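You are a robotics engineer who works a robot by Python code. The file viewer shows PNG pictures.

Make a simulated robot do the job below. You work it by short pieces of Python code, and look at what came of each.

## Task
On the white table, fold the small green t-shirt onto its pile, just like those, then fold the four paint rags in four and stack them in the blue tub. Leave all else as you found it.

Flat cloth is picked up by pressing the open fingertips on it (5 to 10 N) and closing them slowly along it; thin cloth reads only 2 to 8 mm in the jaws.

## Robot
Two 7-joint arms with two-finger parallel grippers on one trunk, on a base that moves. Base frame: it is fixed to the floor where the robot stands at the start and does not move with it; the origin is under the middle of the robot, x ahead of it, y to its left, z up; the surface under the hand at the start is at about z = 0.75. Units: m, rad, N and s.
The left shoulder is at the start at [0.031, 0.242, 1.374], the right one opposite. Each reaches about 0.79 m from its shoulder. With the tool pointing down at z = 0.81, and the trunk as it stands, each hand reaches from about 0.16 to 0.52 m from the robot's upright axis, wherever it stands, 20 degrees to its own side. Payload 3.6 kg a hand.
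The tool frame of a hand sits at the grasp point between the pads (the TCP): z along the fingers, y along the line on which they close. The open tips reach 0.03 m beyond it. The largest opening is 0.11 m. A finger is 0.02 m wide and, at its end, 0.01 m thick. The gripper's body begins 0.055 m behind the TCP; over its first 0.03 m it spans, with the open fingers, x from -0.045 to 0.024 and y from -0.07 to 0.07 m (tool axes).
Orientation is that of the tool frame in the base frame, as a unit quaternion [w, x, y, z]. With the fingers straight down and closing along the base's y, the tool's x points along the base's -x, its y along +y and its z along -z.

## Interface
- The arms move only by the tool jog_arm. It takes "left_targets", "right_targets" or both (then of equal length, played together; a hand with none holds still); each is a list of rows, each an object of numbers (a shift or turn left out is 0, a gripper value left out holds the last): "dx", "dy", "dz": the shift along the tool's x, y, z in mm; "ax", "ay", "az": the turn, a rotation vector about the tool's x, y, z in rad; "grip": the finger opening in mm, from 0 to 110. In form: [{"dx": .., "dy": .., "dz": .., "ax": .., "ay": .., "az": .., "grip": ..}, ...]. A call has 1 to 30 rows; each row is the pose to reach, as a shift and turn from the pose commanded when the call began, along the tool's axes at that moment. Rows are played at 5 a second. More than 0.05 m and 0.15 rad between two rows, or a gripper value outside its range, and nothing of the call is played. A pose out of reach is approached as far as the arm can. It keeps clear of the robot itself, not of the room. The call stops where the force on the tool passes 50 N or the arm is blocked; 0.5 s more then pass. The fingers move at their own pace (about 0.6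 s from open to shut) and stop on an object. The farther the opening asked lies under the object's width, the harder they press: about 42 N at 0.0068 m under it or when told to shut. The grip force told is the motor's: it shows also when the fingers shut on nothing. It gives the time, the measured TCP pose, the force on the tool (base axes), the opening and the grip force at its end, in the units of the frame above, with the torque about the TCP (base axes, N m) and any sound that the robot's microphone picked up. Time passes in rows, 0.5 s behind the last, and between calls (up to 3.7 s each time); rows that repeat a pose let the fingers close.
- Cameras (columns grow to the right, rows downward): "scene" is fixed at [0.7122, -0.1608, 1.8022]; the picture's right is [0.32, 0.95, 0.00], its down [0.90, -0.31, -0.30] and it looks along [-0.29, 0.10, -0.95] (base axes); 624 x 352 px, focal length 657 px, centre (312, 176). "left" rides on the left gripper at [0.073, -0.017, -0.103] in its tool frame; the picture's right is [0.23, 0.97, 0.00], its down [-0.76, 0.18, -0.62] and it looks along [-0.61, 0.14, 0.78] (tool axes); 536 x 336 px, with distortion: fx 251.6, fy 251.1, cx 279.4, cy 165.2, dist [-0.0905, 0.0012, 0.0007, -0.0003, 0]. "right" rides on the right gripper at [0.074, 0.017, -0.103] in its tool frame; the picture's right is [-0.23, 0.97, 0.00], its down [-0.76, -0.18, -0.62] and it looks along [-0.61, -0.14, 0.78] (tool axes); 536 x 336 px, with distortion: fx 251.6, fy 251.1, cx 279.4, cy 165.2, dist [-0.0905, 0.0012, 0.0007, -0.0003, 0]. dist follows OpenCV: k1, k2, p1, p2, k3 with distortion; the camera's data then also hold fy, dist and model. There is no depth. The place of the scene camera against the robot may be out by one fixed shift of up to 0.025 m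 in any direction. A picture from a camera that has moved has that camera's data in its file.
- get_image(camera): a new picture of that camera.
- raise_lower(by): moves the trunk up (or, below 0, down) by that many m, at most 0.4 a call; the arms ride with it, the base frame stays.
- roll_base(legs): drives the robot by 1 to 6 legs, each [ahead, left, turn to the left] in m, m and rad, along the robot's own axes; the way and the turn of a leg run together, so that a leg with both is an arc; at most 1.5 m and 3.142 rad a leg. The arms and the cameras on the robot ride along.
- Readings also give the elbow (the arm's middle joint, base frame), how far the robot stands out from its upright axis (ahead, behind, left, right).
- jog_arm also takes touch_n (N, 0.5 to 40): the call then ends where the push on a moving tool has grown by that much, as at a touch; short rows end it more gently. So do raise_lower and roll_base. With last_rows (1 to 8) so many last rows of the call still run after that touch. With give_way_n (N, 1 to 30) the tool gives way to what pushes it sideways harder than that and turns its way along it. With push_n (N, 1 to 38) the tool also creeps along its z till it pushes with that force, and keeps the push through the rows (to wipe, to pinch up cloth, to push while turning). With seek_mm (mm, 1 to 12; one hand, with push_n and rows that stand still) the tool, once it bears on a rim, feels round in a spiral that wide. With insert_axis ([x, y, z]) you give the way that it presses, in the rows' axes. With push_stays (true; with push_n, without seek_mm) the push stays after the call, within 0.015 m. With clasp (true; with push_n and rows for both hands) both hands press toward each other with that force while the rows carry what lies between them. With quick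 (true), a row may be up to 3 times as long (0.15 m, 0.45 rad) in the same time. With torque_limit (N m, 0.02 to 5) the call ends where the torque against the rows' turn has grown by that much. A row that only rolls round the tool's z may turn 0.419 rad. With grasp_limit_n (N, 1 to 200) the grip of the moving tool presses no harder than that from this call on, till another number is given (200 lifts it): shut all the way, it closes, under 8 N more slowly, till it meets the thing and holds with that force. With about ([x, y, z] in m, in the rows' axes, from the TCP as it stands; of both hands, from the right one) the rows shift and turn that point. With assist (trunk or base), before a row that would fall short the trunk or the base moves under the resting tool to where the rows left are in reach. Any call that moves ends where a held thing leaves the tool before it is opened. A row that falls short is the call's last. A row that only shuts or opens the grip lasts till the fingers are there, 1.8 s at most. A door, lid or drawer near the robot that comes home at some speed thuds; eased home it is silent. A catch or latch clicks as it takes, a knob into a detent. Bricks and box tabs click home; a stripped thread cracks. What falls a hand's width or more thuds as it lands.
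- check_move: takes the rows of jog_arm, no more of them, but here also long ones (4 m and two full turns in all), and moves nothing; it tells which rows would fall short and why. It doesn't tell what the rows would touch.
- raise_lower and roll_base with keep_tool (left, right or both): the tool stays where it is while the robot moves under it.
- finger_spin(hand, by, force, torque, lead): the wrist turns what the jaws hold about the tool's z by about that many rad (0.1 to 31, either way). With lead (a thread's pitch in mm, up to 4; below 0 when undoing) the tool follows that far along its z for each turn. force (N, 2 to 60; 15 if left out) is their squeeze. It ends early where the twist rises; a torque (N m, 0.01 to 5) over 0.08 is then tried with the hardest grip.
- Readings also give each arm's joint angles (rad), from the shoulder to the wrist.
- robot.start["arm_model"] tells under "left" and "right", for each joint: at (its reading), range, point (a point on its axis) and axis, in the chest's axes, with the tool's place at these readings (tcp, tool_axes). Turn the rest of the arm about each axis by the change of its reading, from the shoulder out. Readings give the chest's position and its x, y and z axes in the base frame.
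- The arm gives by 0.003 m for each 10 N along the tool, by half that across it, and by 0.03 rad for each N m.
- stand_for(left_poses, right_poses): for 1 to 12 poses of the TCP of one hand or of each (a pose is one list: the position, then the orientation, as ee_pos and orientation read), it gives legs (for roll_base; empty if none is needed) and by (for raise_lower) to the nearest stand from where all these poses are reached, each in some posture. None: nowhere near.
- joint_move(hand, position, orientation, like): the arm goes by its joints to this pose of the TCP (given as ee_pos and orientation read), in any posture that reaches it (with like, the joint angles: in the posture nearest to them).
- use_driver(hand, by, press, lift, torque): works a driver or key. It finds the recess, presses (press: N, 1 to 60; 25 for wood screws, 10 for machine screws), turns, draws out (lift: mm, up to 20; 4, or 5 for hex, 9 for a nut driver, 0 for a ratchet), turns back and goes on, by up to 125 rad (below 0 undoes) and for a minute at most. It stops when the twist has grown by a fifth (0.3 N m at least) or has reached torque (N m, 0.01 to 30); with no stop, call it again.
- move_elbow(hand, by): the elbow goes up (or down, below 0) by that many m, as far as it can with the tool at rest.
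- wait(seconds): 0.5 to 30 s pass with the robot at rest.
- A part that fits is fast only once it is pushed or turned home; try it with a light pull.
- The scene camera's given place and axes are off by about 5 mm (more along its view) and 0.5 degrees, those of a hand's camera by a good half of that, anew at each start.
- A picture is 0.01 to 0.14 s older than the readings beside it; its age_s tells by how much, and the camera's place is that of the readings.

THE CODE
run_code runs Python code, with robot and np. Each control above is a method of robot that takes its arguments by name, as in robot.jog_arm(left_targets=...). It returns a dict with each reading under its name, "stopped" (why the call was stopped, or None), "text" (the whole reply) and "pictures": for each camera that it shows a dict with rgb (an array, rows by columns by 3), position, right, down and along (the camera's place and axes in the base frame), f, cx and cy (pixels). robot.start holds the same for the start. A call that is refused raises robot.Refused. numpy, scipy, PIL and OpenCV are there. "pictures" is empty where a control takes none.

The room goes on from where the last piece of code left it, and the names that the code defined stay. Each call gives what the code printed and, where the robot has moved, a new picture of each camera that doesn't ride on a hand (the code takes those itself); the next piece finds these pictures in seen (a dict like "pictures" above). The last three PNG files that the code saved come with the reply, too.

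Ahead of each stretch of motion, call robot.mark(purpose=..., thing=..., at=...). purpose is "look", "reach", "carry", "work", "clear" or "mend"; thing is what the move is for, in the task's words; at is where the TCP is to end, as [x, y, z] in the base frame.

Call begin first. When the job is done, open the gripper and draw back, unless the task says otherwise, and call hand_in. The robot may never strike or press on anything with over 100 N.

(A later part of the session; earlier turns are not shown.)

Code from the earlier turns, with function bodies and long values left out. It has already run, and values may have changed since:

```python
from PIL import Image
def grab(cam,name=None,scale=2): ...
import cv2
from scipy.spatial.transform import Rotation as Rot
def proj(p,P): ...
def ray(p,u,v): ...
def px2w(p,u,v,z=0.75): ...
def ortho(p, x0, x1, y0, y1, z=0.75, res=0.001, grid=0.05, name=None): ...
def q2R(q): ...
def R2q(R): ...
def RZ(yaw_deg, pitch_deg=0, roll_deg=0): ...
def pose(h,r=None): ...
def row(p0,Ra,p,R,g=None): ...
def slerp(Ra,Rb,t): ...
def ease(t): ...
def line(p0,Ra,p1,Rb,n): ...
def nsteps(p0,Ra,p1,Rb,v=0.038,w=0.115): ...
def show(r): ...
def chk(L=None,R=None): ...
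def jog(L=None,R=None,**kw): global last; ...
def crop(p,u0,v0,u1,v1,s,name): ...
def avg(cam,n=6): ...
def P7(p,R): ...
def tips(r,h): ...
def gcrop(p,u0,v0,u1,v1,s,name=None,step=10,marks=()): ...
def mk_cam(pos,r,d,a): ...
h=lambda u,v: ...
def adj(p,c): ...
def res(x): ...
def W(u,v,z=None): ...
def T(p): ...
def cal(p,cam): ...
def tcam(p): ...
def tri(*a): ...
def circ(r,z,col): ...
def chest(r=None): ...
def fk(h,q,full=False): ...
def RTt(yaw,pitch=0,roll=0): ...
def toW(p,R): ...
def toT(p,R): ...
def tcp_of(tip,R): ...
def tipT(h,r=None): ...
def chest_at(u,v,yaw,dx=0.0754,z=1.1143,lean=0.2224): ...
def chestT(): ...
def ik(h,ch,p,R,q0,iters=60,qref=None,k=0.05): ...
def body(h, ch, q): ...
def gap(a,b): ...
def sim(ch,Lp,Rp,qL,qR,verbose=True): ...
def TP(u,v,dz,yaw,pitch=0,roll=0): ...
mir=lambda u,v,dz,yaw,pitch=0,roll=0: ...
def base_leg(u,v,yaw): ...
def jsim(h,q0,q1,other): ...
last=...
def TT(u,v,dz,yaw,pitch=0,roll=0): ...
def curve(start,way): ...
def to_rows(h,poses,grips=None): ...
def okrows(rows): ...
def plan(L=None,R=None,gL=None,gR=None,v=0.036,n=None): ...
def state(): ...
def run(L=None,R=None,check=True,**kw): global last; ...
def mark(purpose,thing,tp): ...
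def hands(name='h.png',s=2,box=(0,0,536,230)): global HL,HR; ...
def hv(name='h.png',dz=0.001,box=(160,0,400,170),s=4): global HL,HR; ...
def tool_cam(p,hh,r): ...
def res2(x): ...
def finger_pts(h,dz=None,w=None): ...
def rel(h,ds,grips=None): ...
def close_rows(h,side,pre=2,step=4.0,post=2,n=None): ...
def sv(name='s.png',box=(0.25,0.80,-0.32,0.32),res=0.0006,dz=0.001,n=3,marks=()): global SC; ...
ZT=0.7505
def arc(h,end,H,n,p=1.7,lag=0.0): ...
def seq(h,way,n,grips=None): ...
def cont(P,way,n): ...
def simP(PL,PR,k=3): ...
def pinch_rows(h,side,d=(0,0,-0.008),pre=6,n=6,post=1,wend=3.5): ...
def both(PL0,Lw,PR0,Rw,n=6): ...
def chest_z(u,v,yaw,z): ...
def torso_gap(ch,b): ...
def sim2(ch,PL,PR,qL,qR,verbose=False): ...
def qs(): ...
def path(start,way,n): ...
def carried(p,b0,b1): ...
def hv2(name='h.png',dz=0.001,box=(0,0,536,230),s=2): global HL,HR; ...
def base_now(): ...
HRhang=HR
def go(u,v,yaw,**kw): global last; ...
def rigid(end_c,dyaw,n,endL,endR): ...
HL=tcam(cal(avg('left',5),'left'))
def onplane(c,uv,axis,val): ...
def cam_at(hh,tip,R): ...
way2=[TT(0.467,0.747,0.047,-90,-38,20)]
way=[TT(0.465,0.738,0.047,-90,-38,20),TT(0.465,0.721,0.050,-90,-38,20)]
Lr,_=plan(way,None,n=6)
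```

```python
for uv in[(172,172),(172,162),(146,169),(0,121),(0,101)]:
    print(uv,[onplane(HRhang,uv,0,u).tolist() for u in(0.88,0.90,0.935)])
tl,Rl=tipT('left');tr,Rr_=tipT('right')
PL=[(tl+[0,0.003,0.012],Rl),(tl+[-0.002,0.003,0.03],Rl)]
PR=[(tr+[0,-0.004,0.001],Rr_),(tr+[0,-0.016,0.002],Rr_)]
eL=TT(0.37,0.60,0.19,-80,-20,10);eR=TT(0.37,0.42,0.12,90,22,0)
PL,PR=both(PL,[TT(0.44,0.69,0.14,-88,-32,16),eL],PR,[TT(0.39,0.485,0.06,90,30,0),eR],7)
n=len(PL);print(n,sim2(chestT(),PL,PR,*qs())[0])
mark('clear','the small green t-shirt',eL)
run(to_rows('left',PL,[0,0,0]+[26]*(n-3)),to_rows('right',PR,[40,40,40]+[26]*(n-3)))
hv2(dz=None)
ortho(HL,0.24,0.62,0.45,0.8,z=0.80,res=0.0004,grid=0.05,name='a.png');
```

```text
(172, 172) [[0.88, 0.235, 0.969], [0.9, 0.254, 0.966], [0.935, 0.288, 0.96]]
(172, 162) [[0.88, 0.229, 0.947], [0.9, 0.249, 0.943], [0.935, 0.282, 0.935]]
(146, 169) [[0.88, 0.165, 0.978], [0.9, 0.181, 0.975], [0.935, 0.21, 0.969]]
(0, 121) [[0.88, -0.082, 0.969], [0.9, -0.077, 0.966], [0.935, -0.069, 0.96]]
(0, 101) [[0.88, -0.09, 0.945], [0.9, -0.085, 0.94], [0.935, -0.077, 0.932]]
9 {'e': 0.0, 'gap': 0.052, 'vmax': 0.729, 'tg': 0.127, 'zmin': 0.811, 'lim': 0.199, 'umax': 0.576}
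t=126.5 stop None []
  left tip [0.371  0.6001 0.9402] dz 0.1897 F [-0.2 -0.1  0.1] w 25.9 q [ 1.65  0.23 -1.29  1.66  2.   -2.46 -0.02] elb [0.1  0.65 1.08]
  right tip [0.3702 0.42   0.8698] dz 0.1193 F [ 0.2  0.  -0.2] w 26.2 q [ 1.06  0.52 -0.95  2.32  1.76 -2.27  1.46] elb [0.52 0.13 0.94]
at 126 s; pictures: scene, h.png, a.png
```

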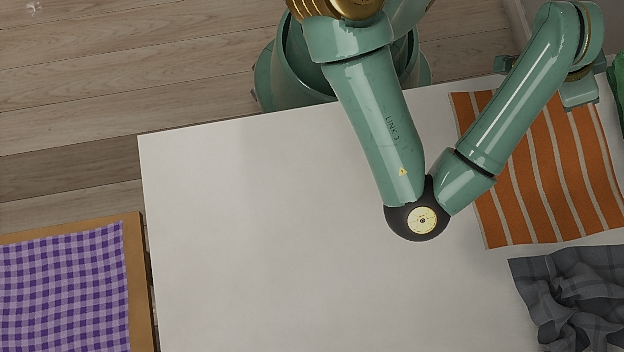

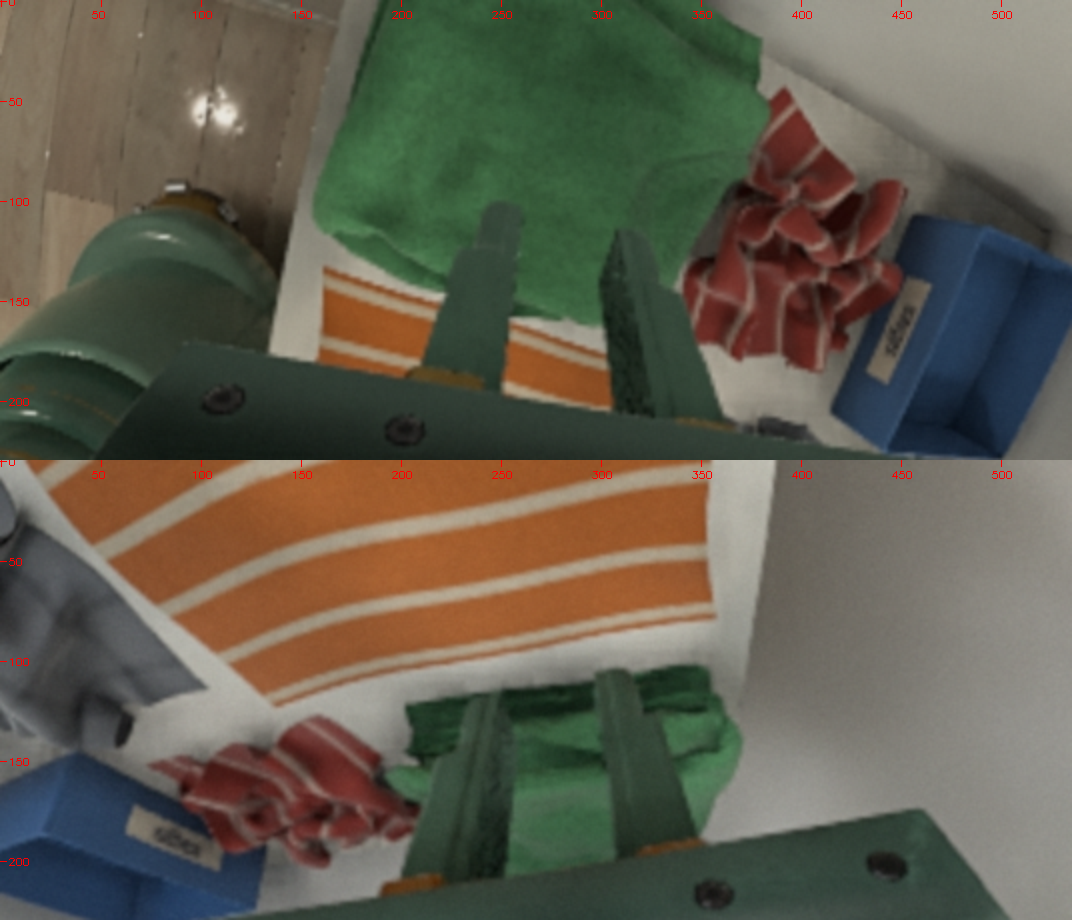

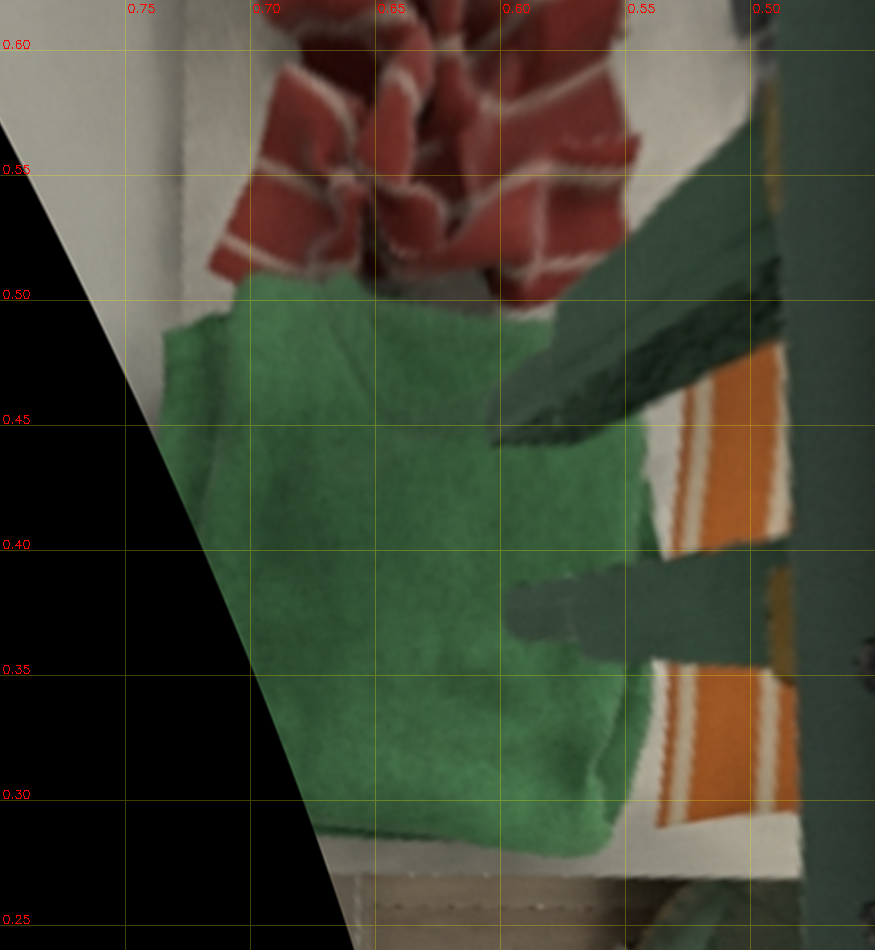

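```python
def RB(st):
    # tip pose given in the axes of a stand
    Rz=Rot.from_euler('z',st[2],degrees=True)
    return lambda X,Y,dz,yaw,pitch=0,roll=0:(Rz.apply([X,Y,0])+[st[0],st[1],ZT+dz],Rz*RZ(yaw,pitch,roll))
b0=base_now();SA=(-0.06,0.19,20,1.114);SB=(0.10,0.24,-25,1.114)
pkL=TT(0.298,0.503,0.004,0,8);pkR=TT(0.294,0.29,0.004,5,5)
upL=TT(0.47,0.503,0.31,0,30);upR=TT(0.47,0.29,0.31,0,30)
PL=path(carried(tipT('left'),b0,SA),[pkL],5)+path(pkL,[upL],5);PR=path(carried(tipT('right'),b0,SA),[pkR],5)+path(pkR,[upR],5)
w,qa,qb=sim2(chest_z(*SA),PL,PR,*qs(),verbose=True)
B=RB(SB)
prof=[(0.40,0.30,30),(0.43,0.25,30),(0.55,0.17,25),(0.58,0.13,25),(0.52,0.08,15),(0.45,0.01,8)]
PL=path(carried(upL,SA,SB),[B(prof[0][0],0.105,prof[0][1],0,prof[0][2])],3)+[B(x,0.105,z,0,p) for x,z,p in prof]
PR=path(carried(upR,SA,SB),[B(prof[0][0],-0.105,prof[0][1],0,prof[0][2])],3)+[B(x,-0.105,z,0,p) for x,z,p in prof]
w,qa,qb=sim2(chest_z(*SB),PL,PR,qa,qb,verbose=True)
```

```text
0 [ 1.62  0.33 -1.36  1.74  1.99 -2.35  0.32] [ 1.09  0.48 -1.07  2.28  1.72 -2.31  1.74] {'e': 0.0, 'gap': 0.094, 'vmax': 0.682, 'tg': 0.118, 'zmin': 0.874, 'lim': 0.234, 'umax': 0.471} elbL [0.2  0.62 1.06]
1 [ 1.56  0.43 -1.4   1.83  1.95 -2.23  0.65] [ 1.11  0.44 -1.18  2.24  1.72 -2.34  2.03] {'e': 0.0, 'gap': 0.075, 'vmax': 0.707, 'tg': 0.108, 'zmin': 0.874, 'lim': 0.271, 'umax': 0.442} elbL [0.18 0.65 1.05]
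2 [ 1.48  0.55 -1.41  1.93  1.86 -2.1   0.95] [ 1.13  0.39 -1.27  2.19  1.72 -2.35  2.29] {'e': 0.0, 'gap': 0.062, 'vmax': 0.731, 'tg': 0.102, 'zmin': 0.872, 'lim': 0.324, 'umax': 0.429} elbL [0.15 0.67 1.03]
3 [ 1.37  0.67 -1.4   2.01  1.73 -1.96  1.21] [ 1.13  0.34 -1.34  2.12  1.73 -2.35  2.51] {'e': 0.0, 'gap': 0.058, 'vmax': 0.753, 'tg': 0.094, 'zmin': 0.868, 'lim': 0.39, 'umax': 0.426} elbL [0.11 0.69 1.01]
4 [ 1.23  0.8  -1.38  2.08  1.57 -1.78  1.45] [ 1.26  0.32 -1.53  2.05  1.71 -2.12  2.68] {'e': 0.0, 'gap': 0.064, 'vmax': 0.771, 'tg': 0.095, 'zmin': 0.896, 'lim': 0.326, 'umax': 0.443} elbL [0.07 0.71 0.99]
5 [ 1.35  0.78 -1.33  2.09  1.68 -1.85  1.49] [ 1.7   0.32 -1.75  2.09  1.82 -1.84  2.67] {'e': 0.0, 'gap': 0.064, 'vmax': 0.773, 'tg': 0.106, 'zmin': 0.954, 'lim': 0.335, 'umax': 0.481} elbL [0.09 0.71 1.01]
6 [ 1.48  0.74 -1.28  2.05  1.78 -1.9   1.5 ] [ 1.93  0.33 -1.78  2.09  1.94 -1.8   2.63] {'e': 0.0, 'gap': 0.064, 'vmax': 0.77, 'tg': 0.115, 'zmin': 0.982, 'lim': 0.374, 'umax': 0.481} elbL [0.11 0.71 1.04]
7 [ 1.6   0.69 -1.23  1.97  1.86 -1.94  1.49] [ 2.07  0.36 -1.74  2.04  2.05 -1.87  2.58] {'e': 0.0, 'gap': 0.064, 'vmax': 0.763, 'tg': 0.125, 'zmin': 1.011, 'lim': 0.42, 'umax': 0.474} elbL [0.13 0.7  1.07]
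8 [ 1.71  0.62 -1.18  1.85  1.91 -1.98  1.46] [ 2.19  0.38 -1.7   1.96  2.13 -1.94  2.52] {'e': 0.0, 'gap': 0.064, 'vmax': 0.752, 'tg': 0.146, 'zmin': 1.039, 'lim': 0.486, 'umax': 0.464} elbL [0.14 0.69 1.1 ]
9 [ 1.81  0.54 -1.13  1.7   1.93 -2.    1.4 ] [ 2.28  0.38 -1.67  1.84  2.18 -2.02  2.44] {'e': 0.0, 'gap': 0.063, 'vmax': 0.735, 'tg': 0.17, 'zmin': 1.05, 'lim': 0.567, 'umax': 0.475} elbL [0.16 0.67 1.13]
0 [ 1.9   0.62 -1.23  1.98  2.03 -2.06  1.78] [ 2.3   0.47 -1.64  2.05  2.2  -1.99  2.44] {'e': 0.0, 'gap': 0.059, 'vmax': 0.509, 'tg': 0.133, 'zmin': 1.05, 'lim': 0.465, 'umax': 0.657} elbL [0.6  0.45 1.15]
1 [ 2.05  0.63 -1.34  2.22  2.16 -2.09  2.16] [ 2.32  0.53 -1.59  2.23  2.22 -1.97  2.45] {'e': 0.0, 'gap': 0.058, 'vmax': 0.517, 'tg': 0.093, 'zmin': 1.05, 'lim': 0.279, 'umax': 0.65} elbL [0.59 0.46 1.18]
2 [ 2.24  0.58 -1.43  2.4   2.3  -2.07  2.52] [ 2.35  0.59 -1.53  2.4   2.25 -1.94  2.44] {'e': 0.0, 'gap': 0.06, 'vmax': 0.509, 'tg': 0.055, 'zmin': 1.05, 'lim': 0.112, 'umax': 0.634} elbL [0.57 0.45 1.23]
3 [ 2.24  0.58 -1.43  2.4   2.3  -2.07  2.52] [ 2.35  0.59 -1.53  2.4   2.25 -1.94  2.44] {'e': 0.0, 'gap': 0.06, 'vmax': 0.509, 'tg': 0.055, 'zmin': 1.05, 'lim': 0.112, 'umax': 0.634} elbL [0.57 0.45 1.23]
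4 [ 2.05  0.59 -1.49  2.39  2.08 -2.08  2.48] [ 2.17  0.59 -1.6   2.39  2.03 -1.93  2.42] {'e': 0.0, 'gap': 0.06, 'vmax': 0.503, 'tg': 0.08, 'zmin': 1.05, 'lim': 0.125, 'umax': 0.652} elbL [0.59 0.44 1.18]
5 [ 1.68  0.55 -1.4   1.94  1.74 -1.97  1.99] [ 1.82  0.56 -1.57  1.94  1.73 -1.81  1.96] {'e': 0.0, 'gap': 0.06, 'vmax': 0.486, 'tg': 0.184, 'zmin': 1.022, 'lim': 0.572, 'umax': 0.66} elbL [0.6  0.43 1.08]
6 [ 1.57  0.51 -1.38  1.81  1.58 -1.88  1.85] [ 1.71  0.53 -1.56  1.81  1.6  -1.73  1.85] {'e': 0.0, 'gap': 0.06, 'vmax': 0.479, 'tg': 0.179, 'zmin': 0.991, 'lim': 0.702, 'umax': 0.68} elbL [0.6  0.42 1.05]
7 [ 1.5   0.54 -1.44  1.89  1.69 -1.91  1.93] [ 1.65  0.55 -1.61  1.89  1.69 -1.74  1.91] {'e': 0.0, 'gap': 0.06, 'vmax': 0.487, 'tg': 0.181, 'zmin': 0.973, 'lim': 0.621, 'umax': 0.651} elbL [0.59 0.43 1.03]
8 [ 1.36  0.57 -1.52  1.99  1.62 -1.86  2.01] [ 1.51  0.56 -1.69  1.99  1.62 -1.69  2.  ] {'e': 0.0, 'gap': 0.06, 'vmax': 0.502, 'tg': 0.182, 'zmin': 0.928, 'lim': 0.523, 'umax': 0.638} elbL [0.58 0.44 0.99]
at 126 s; pictures: none, as the robot has not moved
```

```python
SA=(-0.045,0.115,27,1.114)
pkL=TT(0.299,0.504,0.016,-3,8);pkR=TT(0.295,0.288,0.016,10,8)
PL=path(carried(tipT('left'),b0,SA),[pkL],5);PR=path(carried(tipT('right'),b0,SA),[pkR],5)
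w,qa,qb=sim2(chest_z(*SA),PL+path(pkL,[upL],5),PR+path(pkR,[upR],5),*qs());print(w)
if w['vmax']<0.735 and w['e']<0.002:
    mark('reach','the orange paint rag',pkL)
    go(*SA[:3])
    Lw=[TT(0.32,0.495,0.10,-30,2,0),pkL];Rw=[TT(0.305,0.28,0.06,25,12),pkR]
    print(sim2(chestT(),path(tipT('left'),Lw,6),path(tipT('right'),Rw,6),*qs())[0])
    Lr,Rr=plan(Lw,Rw);run(Lr,Rr);hv2()
```

```text
{'e': 0.0, 'gap': 0.063, 'vmax': 0.71, 'tg': 0.097, 'zmin': 0.875, 'lim': 0.244, 'umax': 0.498}
leg [-0.081  0.013 -0.347] stop None base [-0.048  0.118 26.692  1.116]
  left tip [0.4293 0.4173 0.9408] dz 0.1903 F [0.2 0.2 0.4] w 25.9 q [ 1.65  0.23 -1.29  1.65  2.01 -2.46 -0.02] elb [0.19 0.56 1.08]
  right tip [0.3678 0.2486 0.8702] dz 0.1197 F [-0.1 -0.3  0. ] w 26.2 q [ 1.06  0.53 -0.95  2.32  1.76 -2.27  1.46] elb [ 0.41 -0.07  0.94]
{'e': 0.0, 'gap': 0.07, 'vmax': 0.717, 'tg': 0.081, 'zmin': 0.892, 'lim': 0.201, 'umax': 0.495}
t=131.7 stop None []
  left tip [0.2988 0.5044 0.7662] dz 0.0157 F [ 0.1 -0.3 -0.1] w 25.9 q [ 1.29  0.82 -1.38  1.96  1.64 -1.71  1.12] elb [0.02 0.66 1.  ]
  right tip [0.2948 0.2882 0.7661] dz 0.0156 F [0.3 0.2 0. ] w 26.2 q [ 1.22  0.22 -1.47  1.99  1.74 -2.29  2.79] elb [0.4  0.03 0.95]
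at 132 s; pictures: scene, h.png
```

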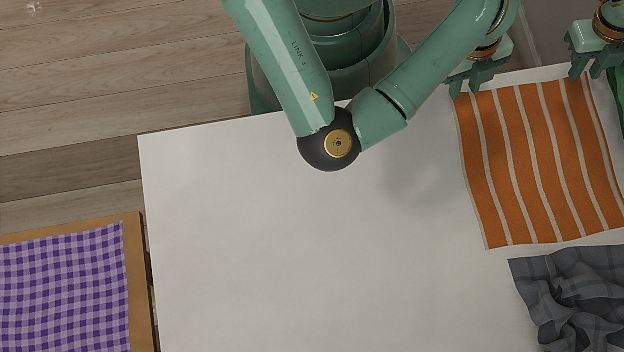

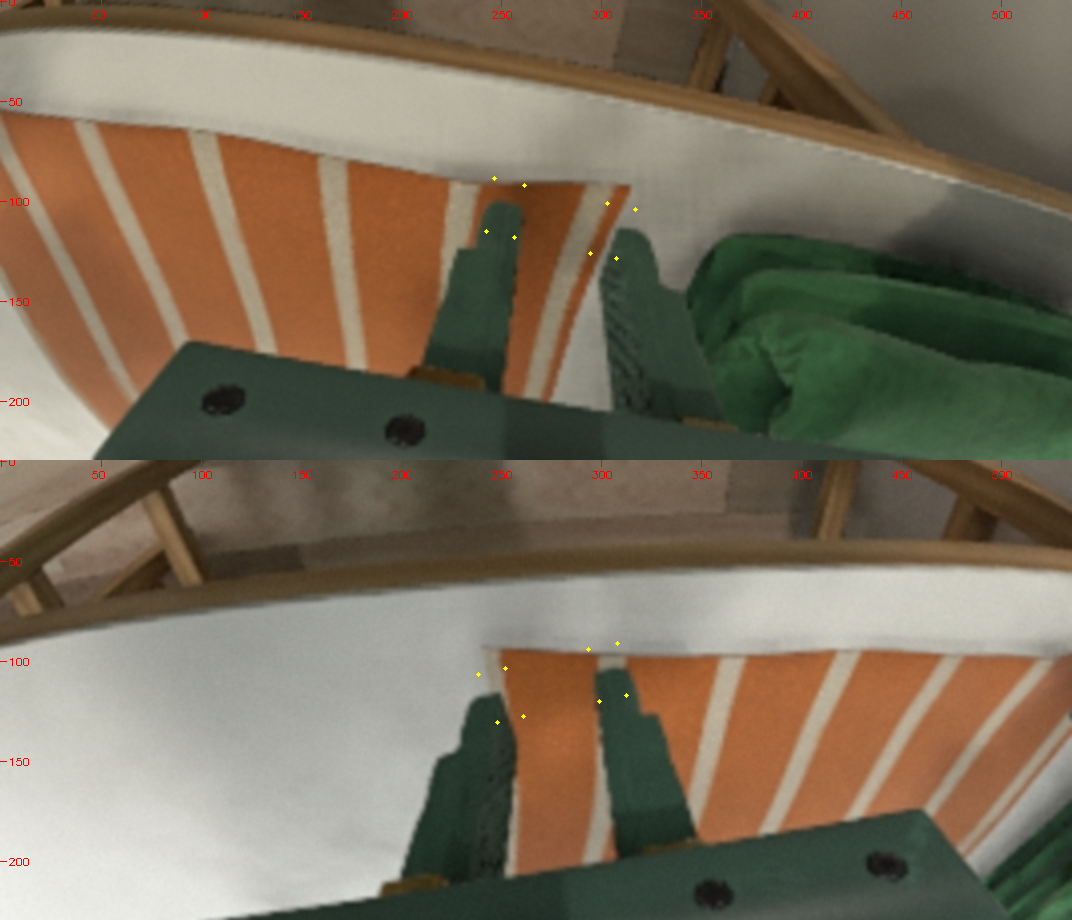

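```python
mark('work','the orange paint rag: pinch two corners',TT(0.304,0.49,0.002,-3,8))
run(pinch_rows('left',-1,(0.004,-0.003,-0.010),wend=2),pinch_rows('right',1,(0.004,0.002,-0.010),wend=2),push_n=7)
hv2(dz=None)
```

```text
t=139.3 stop None []
  left tip [0.3033 0.4889 0.7534] dz 0.0029 F [0.6 0.5 5.7] w 6.7 q [ 1.27  0.77 -1.39  1.95  1.59 -1.7   1.16] elb [0.03 0.65 1.  ]
  right tip [0.2979 0.3028 0.7491] dz -0.0014 F [ 0.1 -2.   9.1] w 0.0 q [ 1.17  0.18 -1.46  1.9   1.66 -2.24  2.7 ] elb [0.39 0.04 0.93]
at 139 s; pictures: scene, h.png
```

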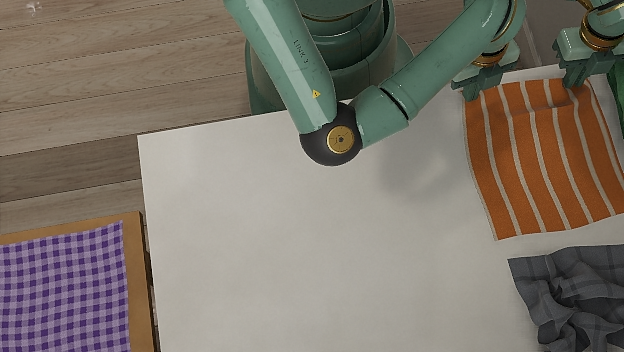

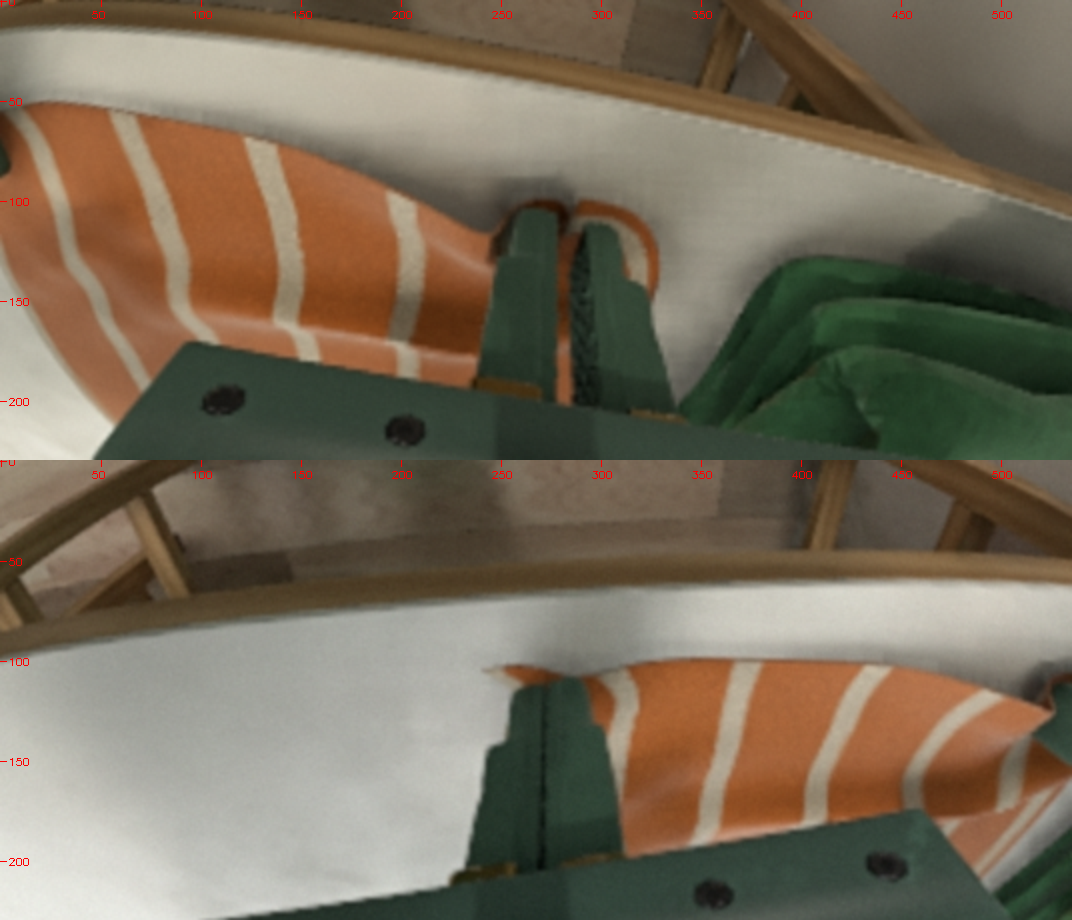

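```python
sv(box=(0.24,0.62,0.2,0.62),res=0.0004)
HL=tcam(cal(avg('left',4),'left'));HR=tcam(cal(avg('right',4),'right'))
a=gcrop(HL,170,60,370,210,4);b=gcrop(HR,200,60,400,210,4);Image.fromarray(np.hstack([a,b])).save('a.png')
print(last['text'])
```

```text
t: 139.3
left_ee_pos: [0.3665, 0.4408, 0.7831]
left_orientation: [0.071, 0.097, 0.993, -0.007]
left_ft_force: [0.7, 0.4, 5.7]
left_mean force: [-0.16, 0.25, 6.88]
left_ft_torque: [0.06, 0.0, 0.0]
left_gripper_width: 0.0067
left_grip_force: 15.6
left_joint angles: [1.271, 0.773, -1.393, 1.951, 1.588, -1.696, 1.159]
left_elbow: [0.126, 0.6397, 0.995]
right_ee_pos: [0.3344, 0.2564, 0.7788]
right_orientation: [0.069, -0.016, 0.998, 0.002]
right_ft_force: [-0.2, -2.0, 9.1]
right_mean force: [0.17, -1.51, 6.78]
right_ft_torque: [-0.12, 0.04, 0.0]
right_gripper_width: 0.0
right_grip_force: 1.2
right_joint angles: [1.173, 0.185, -1.457, 1.902, 1.656, -2.241, 2.698]
right_elbow: [0.3931, -0.0189, 0.9339]
left joints allow a turn about the tool's z of: [4.014, -1.745]
right joints allow a turn about the tool's z of: [0.175, -5.76]
trunk travel left (down, up): [-0.229, 0.534]
robot x, y, heading: [-0.0301, 0.124, 0.321]
stands out: [0.52, 0.31, 0.5, 0.33]
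chest position: [0.0454, 0.149, 1.1158]
chest axes: [[0.9248, 0.3115, -0.2182], [-0.3192, 0.9477, 0.0002], [0.2069, 0.0694, 0.9759]]
at 139 s; pictures: s.png, a.png
```

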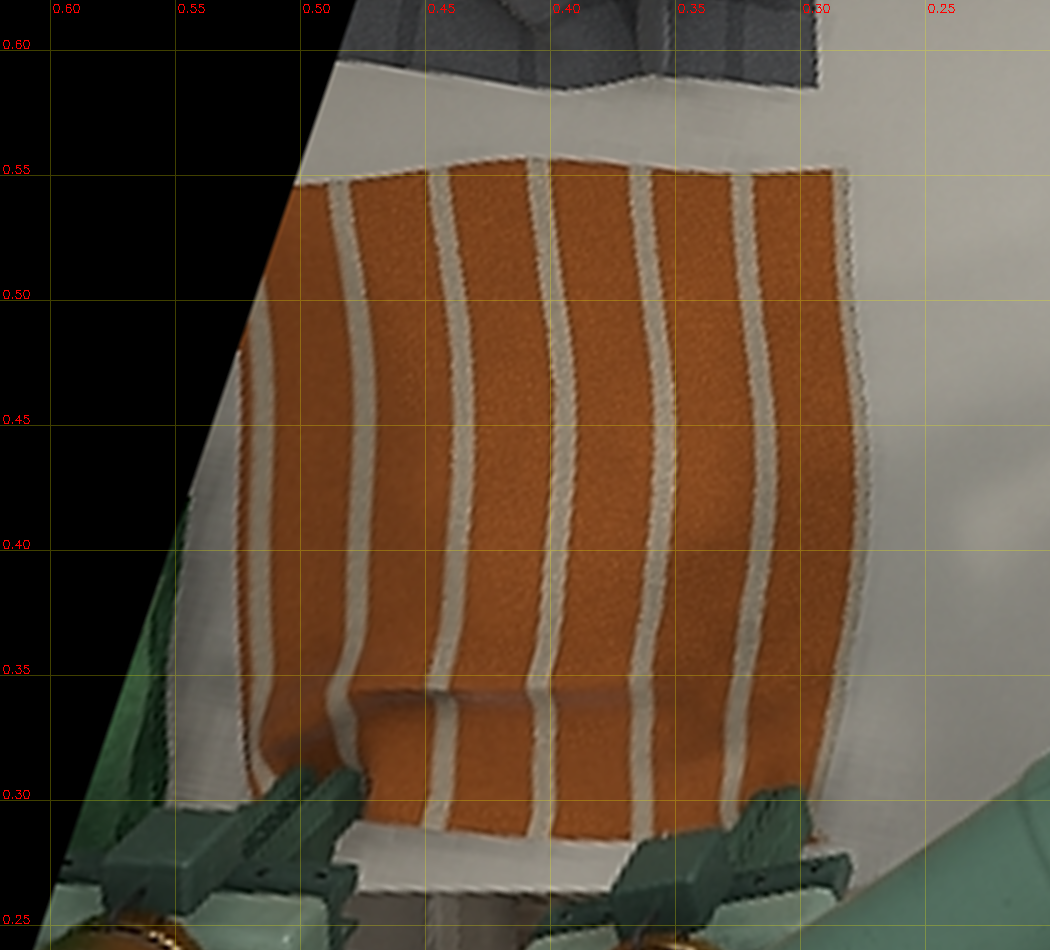

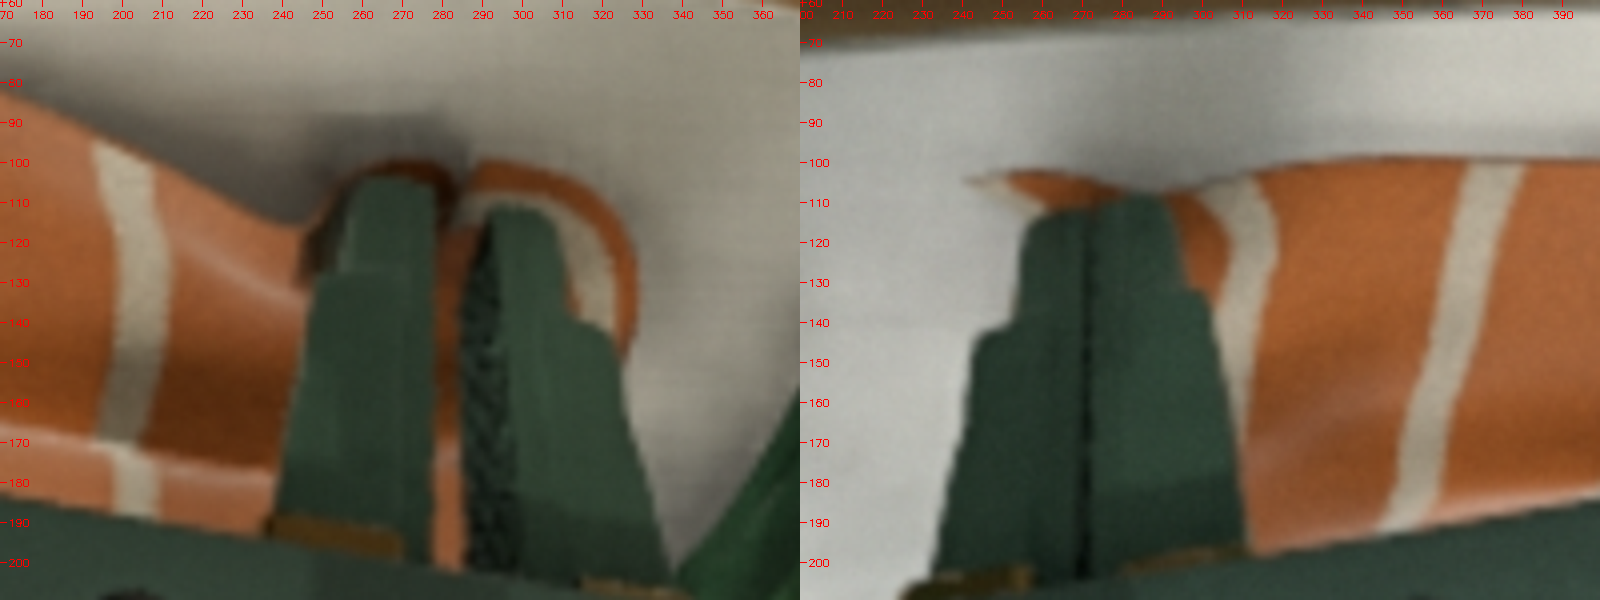

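```python
tr,Rr_=tipT('right')
P=[(tr+[0,0,0.008],Rr_),(tr+[0.001,0.004,0.015],Rr_),(tr+[0.002,0.009,0.016],Rr_)]
mark('mend','the orange paint rag: right corner anew',P[-1])
run(None,to_rows('right',P,[0,20,44]))
hv2();print(last['left_grip_force'])
```

```text
t=140.2 stop None []
  left tip [0.3034 0.4891 0.7534] dz 0.0029 F [ 0.4 -0.6  6.5] w 6.7 q [ 1.27  0.77 -1.39  1.95  1.59 -1.7   1.16] elb [0.03 0.65 1.  ]
  right tip [0.3002 0.3109 0.7625] dz 0.0120 F [ 0.1  0.1 -0.1] w 44.2 q [ 1.22  0.16 -1.45  1.89  1.71 -2.25  2.72] elb [0.4  0.05 0.94]
14.9
at 140 s; pictures: scene, h.png
```

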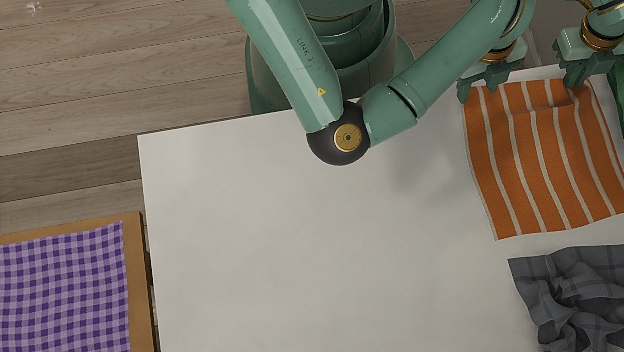

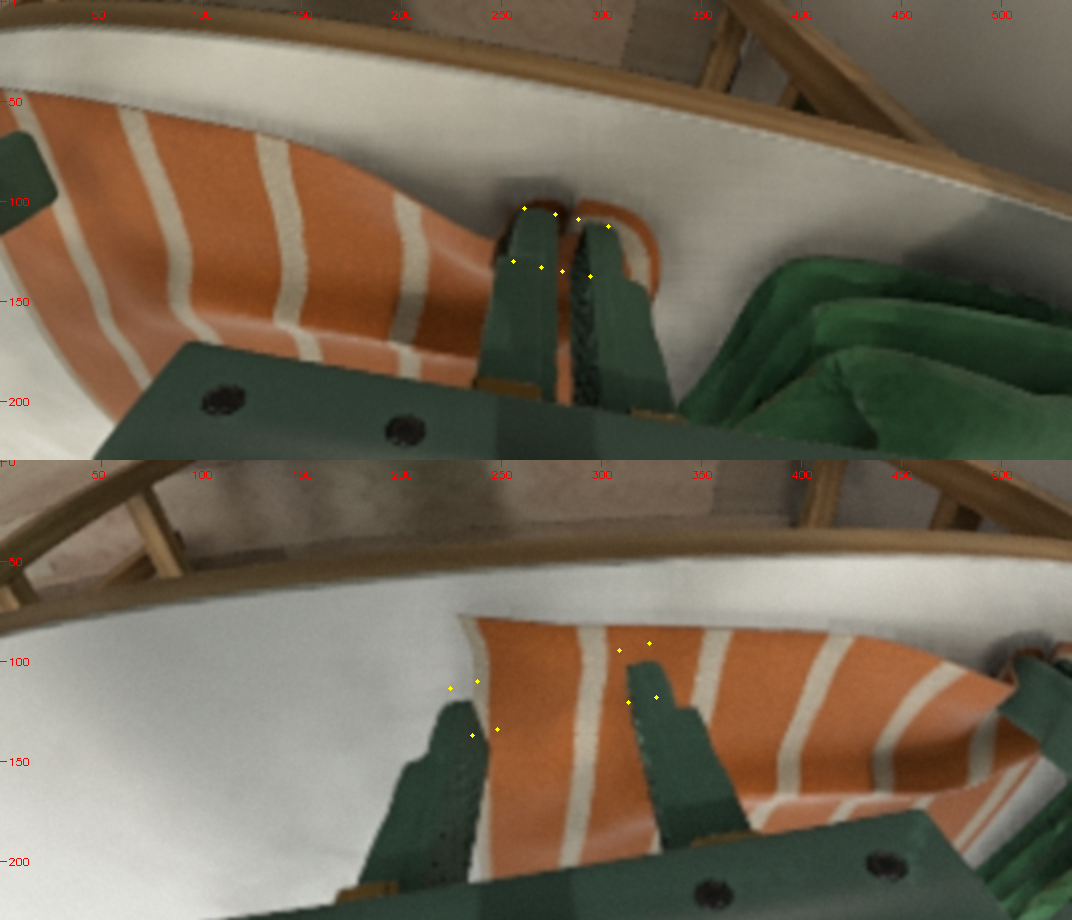

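```python
run(None,pinch_rows('right',1,(-0.006,0.006,-0.009),wend=3,n=9),push_n=9)
hv2(dz=None);print(last['left_grip_force'],last['right_grip_force'],last['right_ft_torque'])
sv(box=(0.24,0.62,0.2,0.62),res=0.0004)
```

```text
t=148.4 stop None []
  left tip [0.3034 0.4889 0.7536] dz 0.0031 F [0.8 0.2 6.1] w 6.7 q [ 1.27  0.77 -1.39  1.95  1.59 -1.7   1.16] elb [0.03 0.65 1.  ]
  right tip [0.2918 0.3373 0.7489] dz -0.0016 F [ 0.3 -2.4  9.3] w 3.5 q [ 1.19  0.08 -1.46  1.77  1.64 -2.22  2.67] elb [0.38 0.07 0.94]
14.3 4.7 [-0.09, 0.04, 0.02]
at 148 s; pictures: scene, h.png, s.png
```

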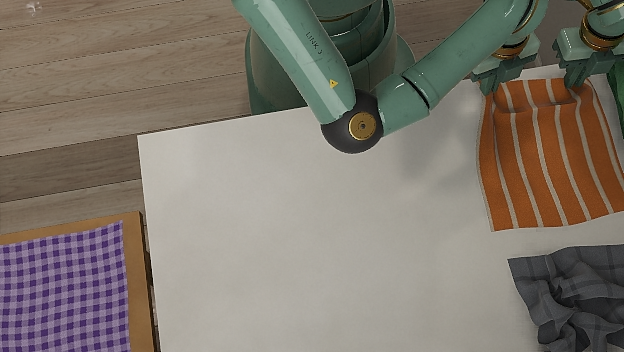

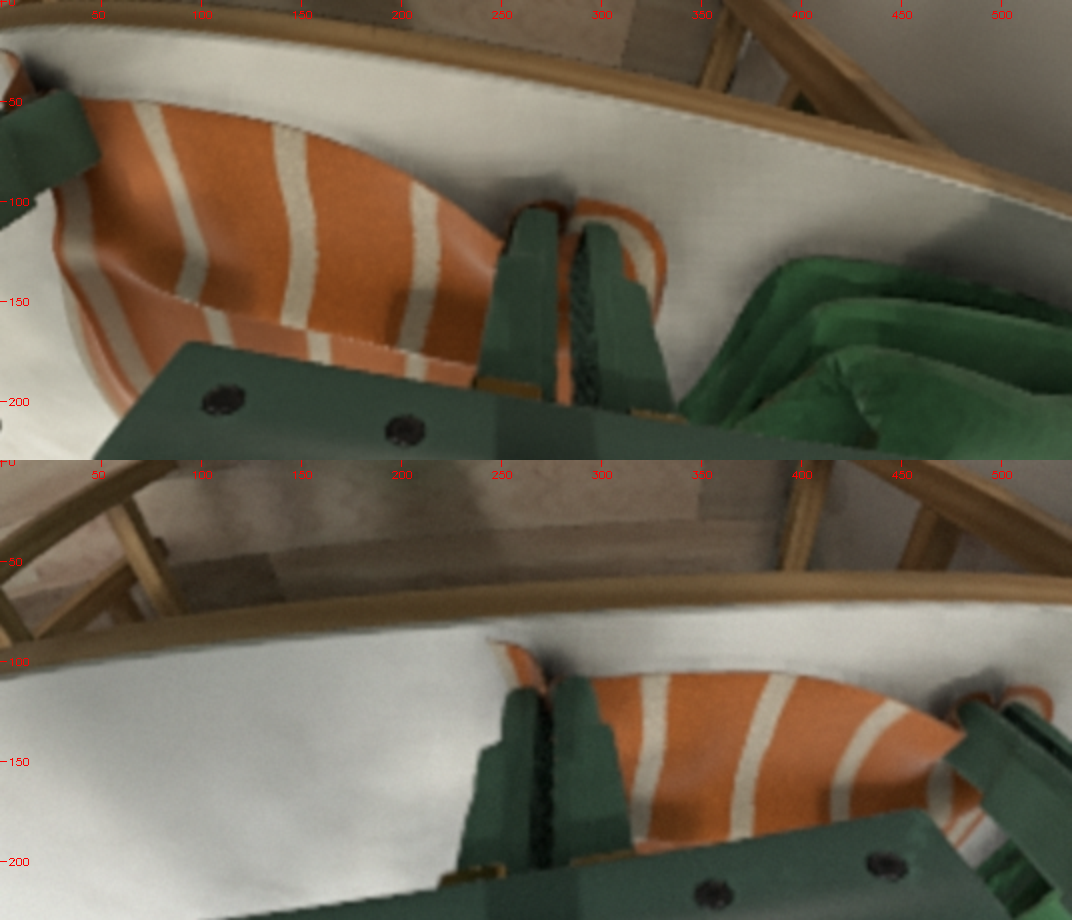

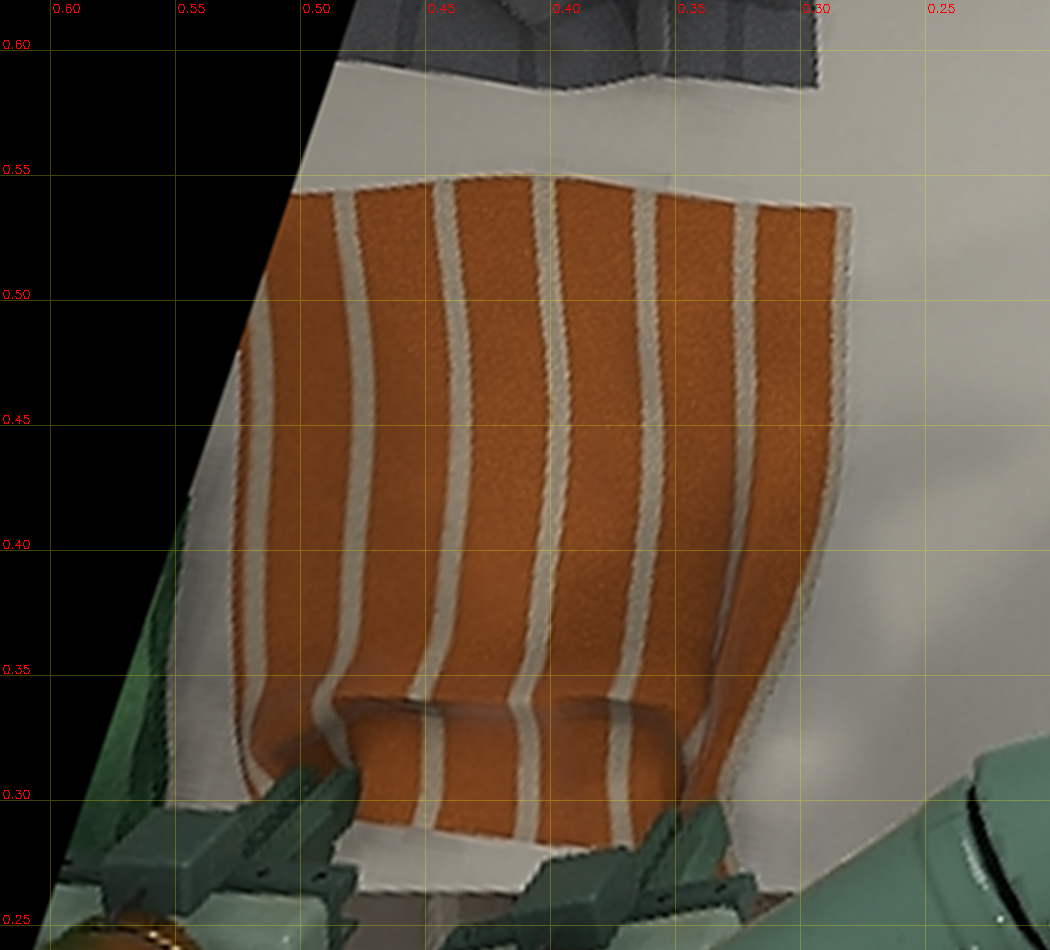

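```python
bn=base_now();A=RB(bn)
eL=A(0.46,0.082,0.31,-4,30);eR=A(0.46,-0.082,0.31,4,30)
Lw=[TT(0.315,0.485,0.08,0,12),eL];Rw=[TT(0.315,0.328,0.08,12,12),eR]
print(sim2(chestT(),path(tipT('left'),Lw,6),path(tipT('right'),Rw,6),*qs())[0])
Lr,Rr=plan(Lw,Rw,v=0.028)
mark('carry','the orange paint rag',eL)
if run(Lr,Rr) and min(last['left_gripper_width'],last['right_gripper_width'])>0.001 and not last['stopped']:
    mark('carry','the orange paint rag to the free part of the table',RB(SB)(0.46,0.082,0.31,0,30))
    go(*SB[:3])
hv2(dz=None)
```

```text
{'e': 0.0, 'gap': 0.011, 'vmax': 0.724, 'tg': 0.088, 'zmin': 0.96, 'lim': 0.3, 'umax': 0.5}
t=151.6 stop None []
  left tip [0.3277 0.399  1.0573] dz 0.3068 F [-0.1 -0.2  0. ] w 1.6 q [ 2.16  0.53 -1.44  2.2   2.17 -2.03  2.26] elb [0.1  0.62 1.22]
  right tip [0.4006 0.2514 1.0573] dz 0.3068 F [ 0.1  0.2 -0.2] w 2.2 q [ 1.95  0.5  -1.22  2.21  2.29 -2.36  2.46] elb [ 0.46 -0.04  1.17]
leg [ 0.155  0.124 -0.902] stop None base [  0.098   0.24  -24.932   1.116]
  left tip [0.5516 0.1181 1.0572] dz 0.3067 F [ 0.   0.  -0.1] w 1.6 q [ 2.16  0.53 -1.44  2.19  2.18 -2.03  2.26] elb [0.59 0.43 1.22]
  right tip [ 0.4804 -0.0301  1.0572] dz 0.3067 F [ 0.1 -0.1 -0.1] w 2.2 q [ 1.95  0.5  -1.22  2.21  2.29 -2.36  2.46] elb [ 0.29 -0.25  1.17]
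at 154 s; pictures: scene, h.png
```

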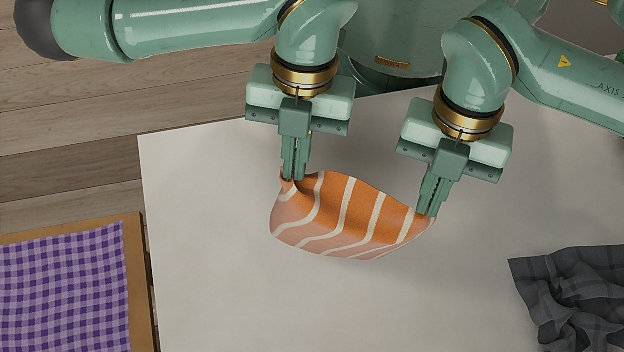

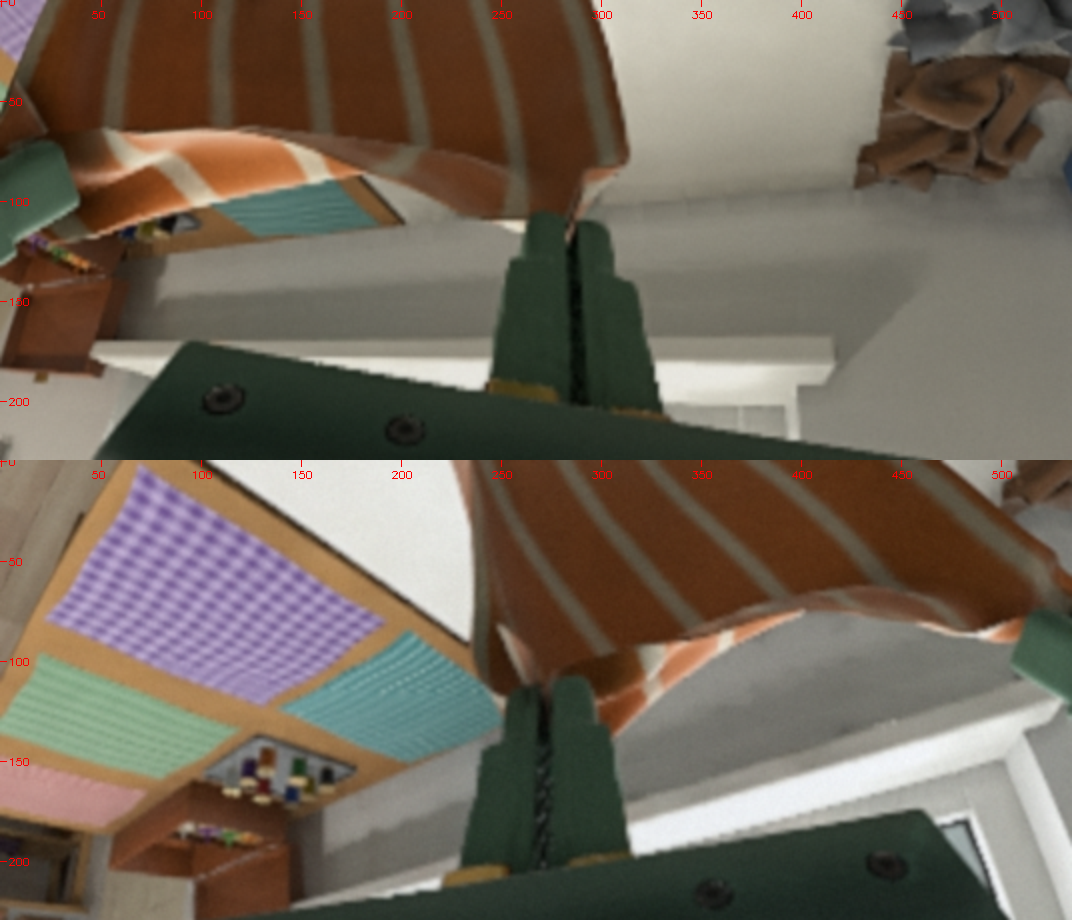

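```python
SBn=base_now();B=RB(SBn)
def TB(p): return Rot.from_euler('z',-SBn[2],degrees=True).apply(np.asarray(p)-[SBn[0],SBn[1],0])
def bcam(c):
    q=dict(c);Rz=Rot.from_euler('z',-SBn[2],degrees=True);q['position']=TB(c['position'])
    for k in('right','down','along'): q[k]=Rz.apply(c[k])
    return q
def svb(name='s.png',box=(0.3,0.72,-0.26,0.26),res=0.0005,dz=0.002,marks=()):
    global SCB
    SCB=bcam(tcam(cal(avg('scene',3),'scene')))
    im=ortho(SCB,*box,z=ZT+dz,res=res,grid=0.05)
    for m in marks: cv2.drawMarker(im,(int((box[3]-m[1])/res),int((box[1]-m[0])/res)),(255,0,255),cv2.MARKER_CROSS,12,1)
    Image.fromarray(im).save(name)
def pair(prof,y0,hw): return [B(x,y0+hw,z,-4,p) for x,z,p in prof],[B(x,y0-hw,z,4,p) for x,z,p in prof]
Lw,Rw=pair([(0.405,0.30,16),(0.40,0.268,12),(0.45,0.24,12),(0.52,0.19,12),(0.585,0.135,12)],0.02,0.088)
print(sim2(chestT(),path(tipT('left'),Lw,8),path(tipT('right'),Rw,8),*qs())[0])
Lr,Rr=plan(Lw,Rw,v=0.02);print(len(Lr))
mark('work','the orange paint rag: lay its first half',Lw[-1])
run(Lr,Rr);hv2(dz=None);svb()
```

```text
{'e': 0.0, 'gap': 0.029, 'vmax': 0.515, 'tg': 0.077, 'zmin': 0.984, 'lim': 0.271, 'umax': 0.708}
17
t=158.3 stop None []
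  left tip [0.6743 0.0918 0.8856] dz 0.1351 F [-0.5 -0.4 -0.3] w 1.6 q [ 1.66  0.48 -1.42  1.62  1.88 -1.89  1.66] elb [0.6  0.4  1.08]
  right tip [ 0.599  -0.0688  0.8853] dz 0.1348 F [-0.   0.3  0. ] w 2.2 q [ 1.48  0.31 -1.17  1.55  1.83 -2.17  1.77] elb [ 0.32 -0.21  1.03]
at 159 s; pictures: scene, h.png, s.png
```

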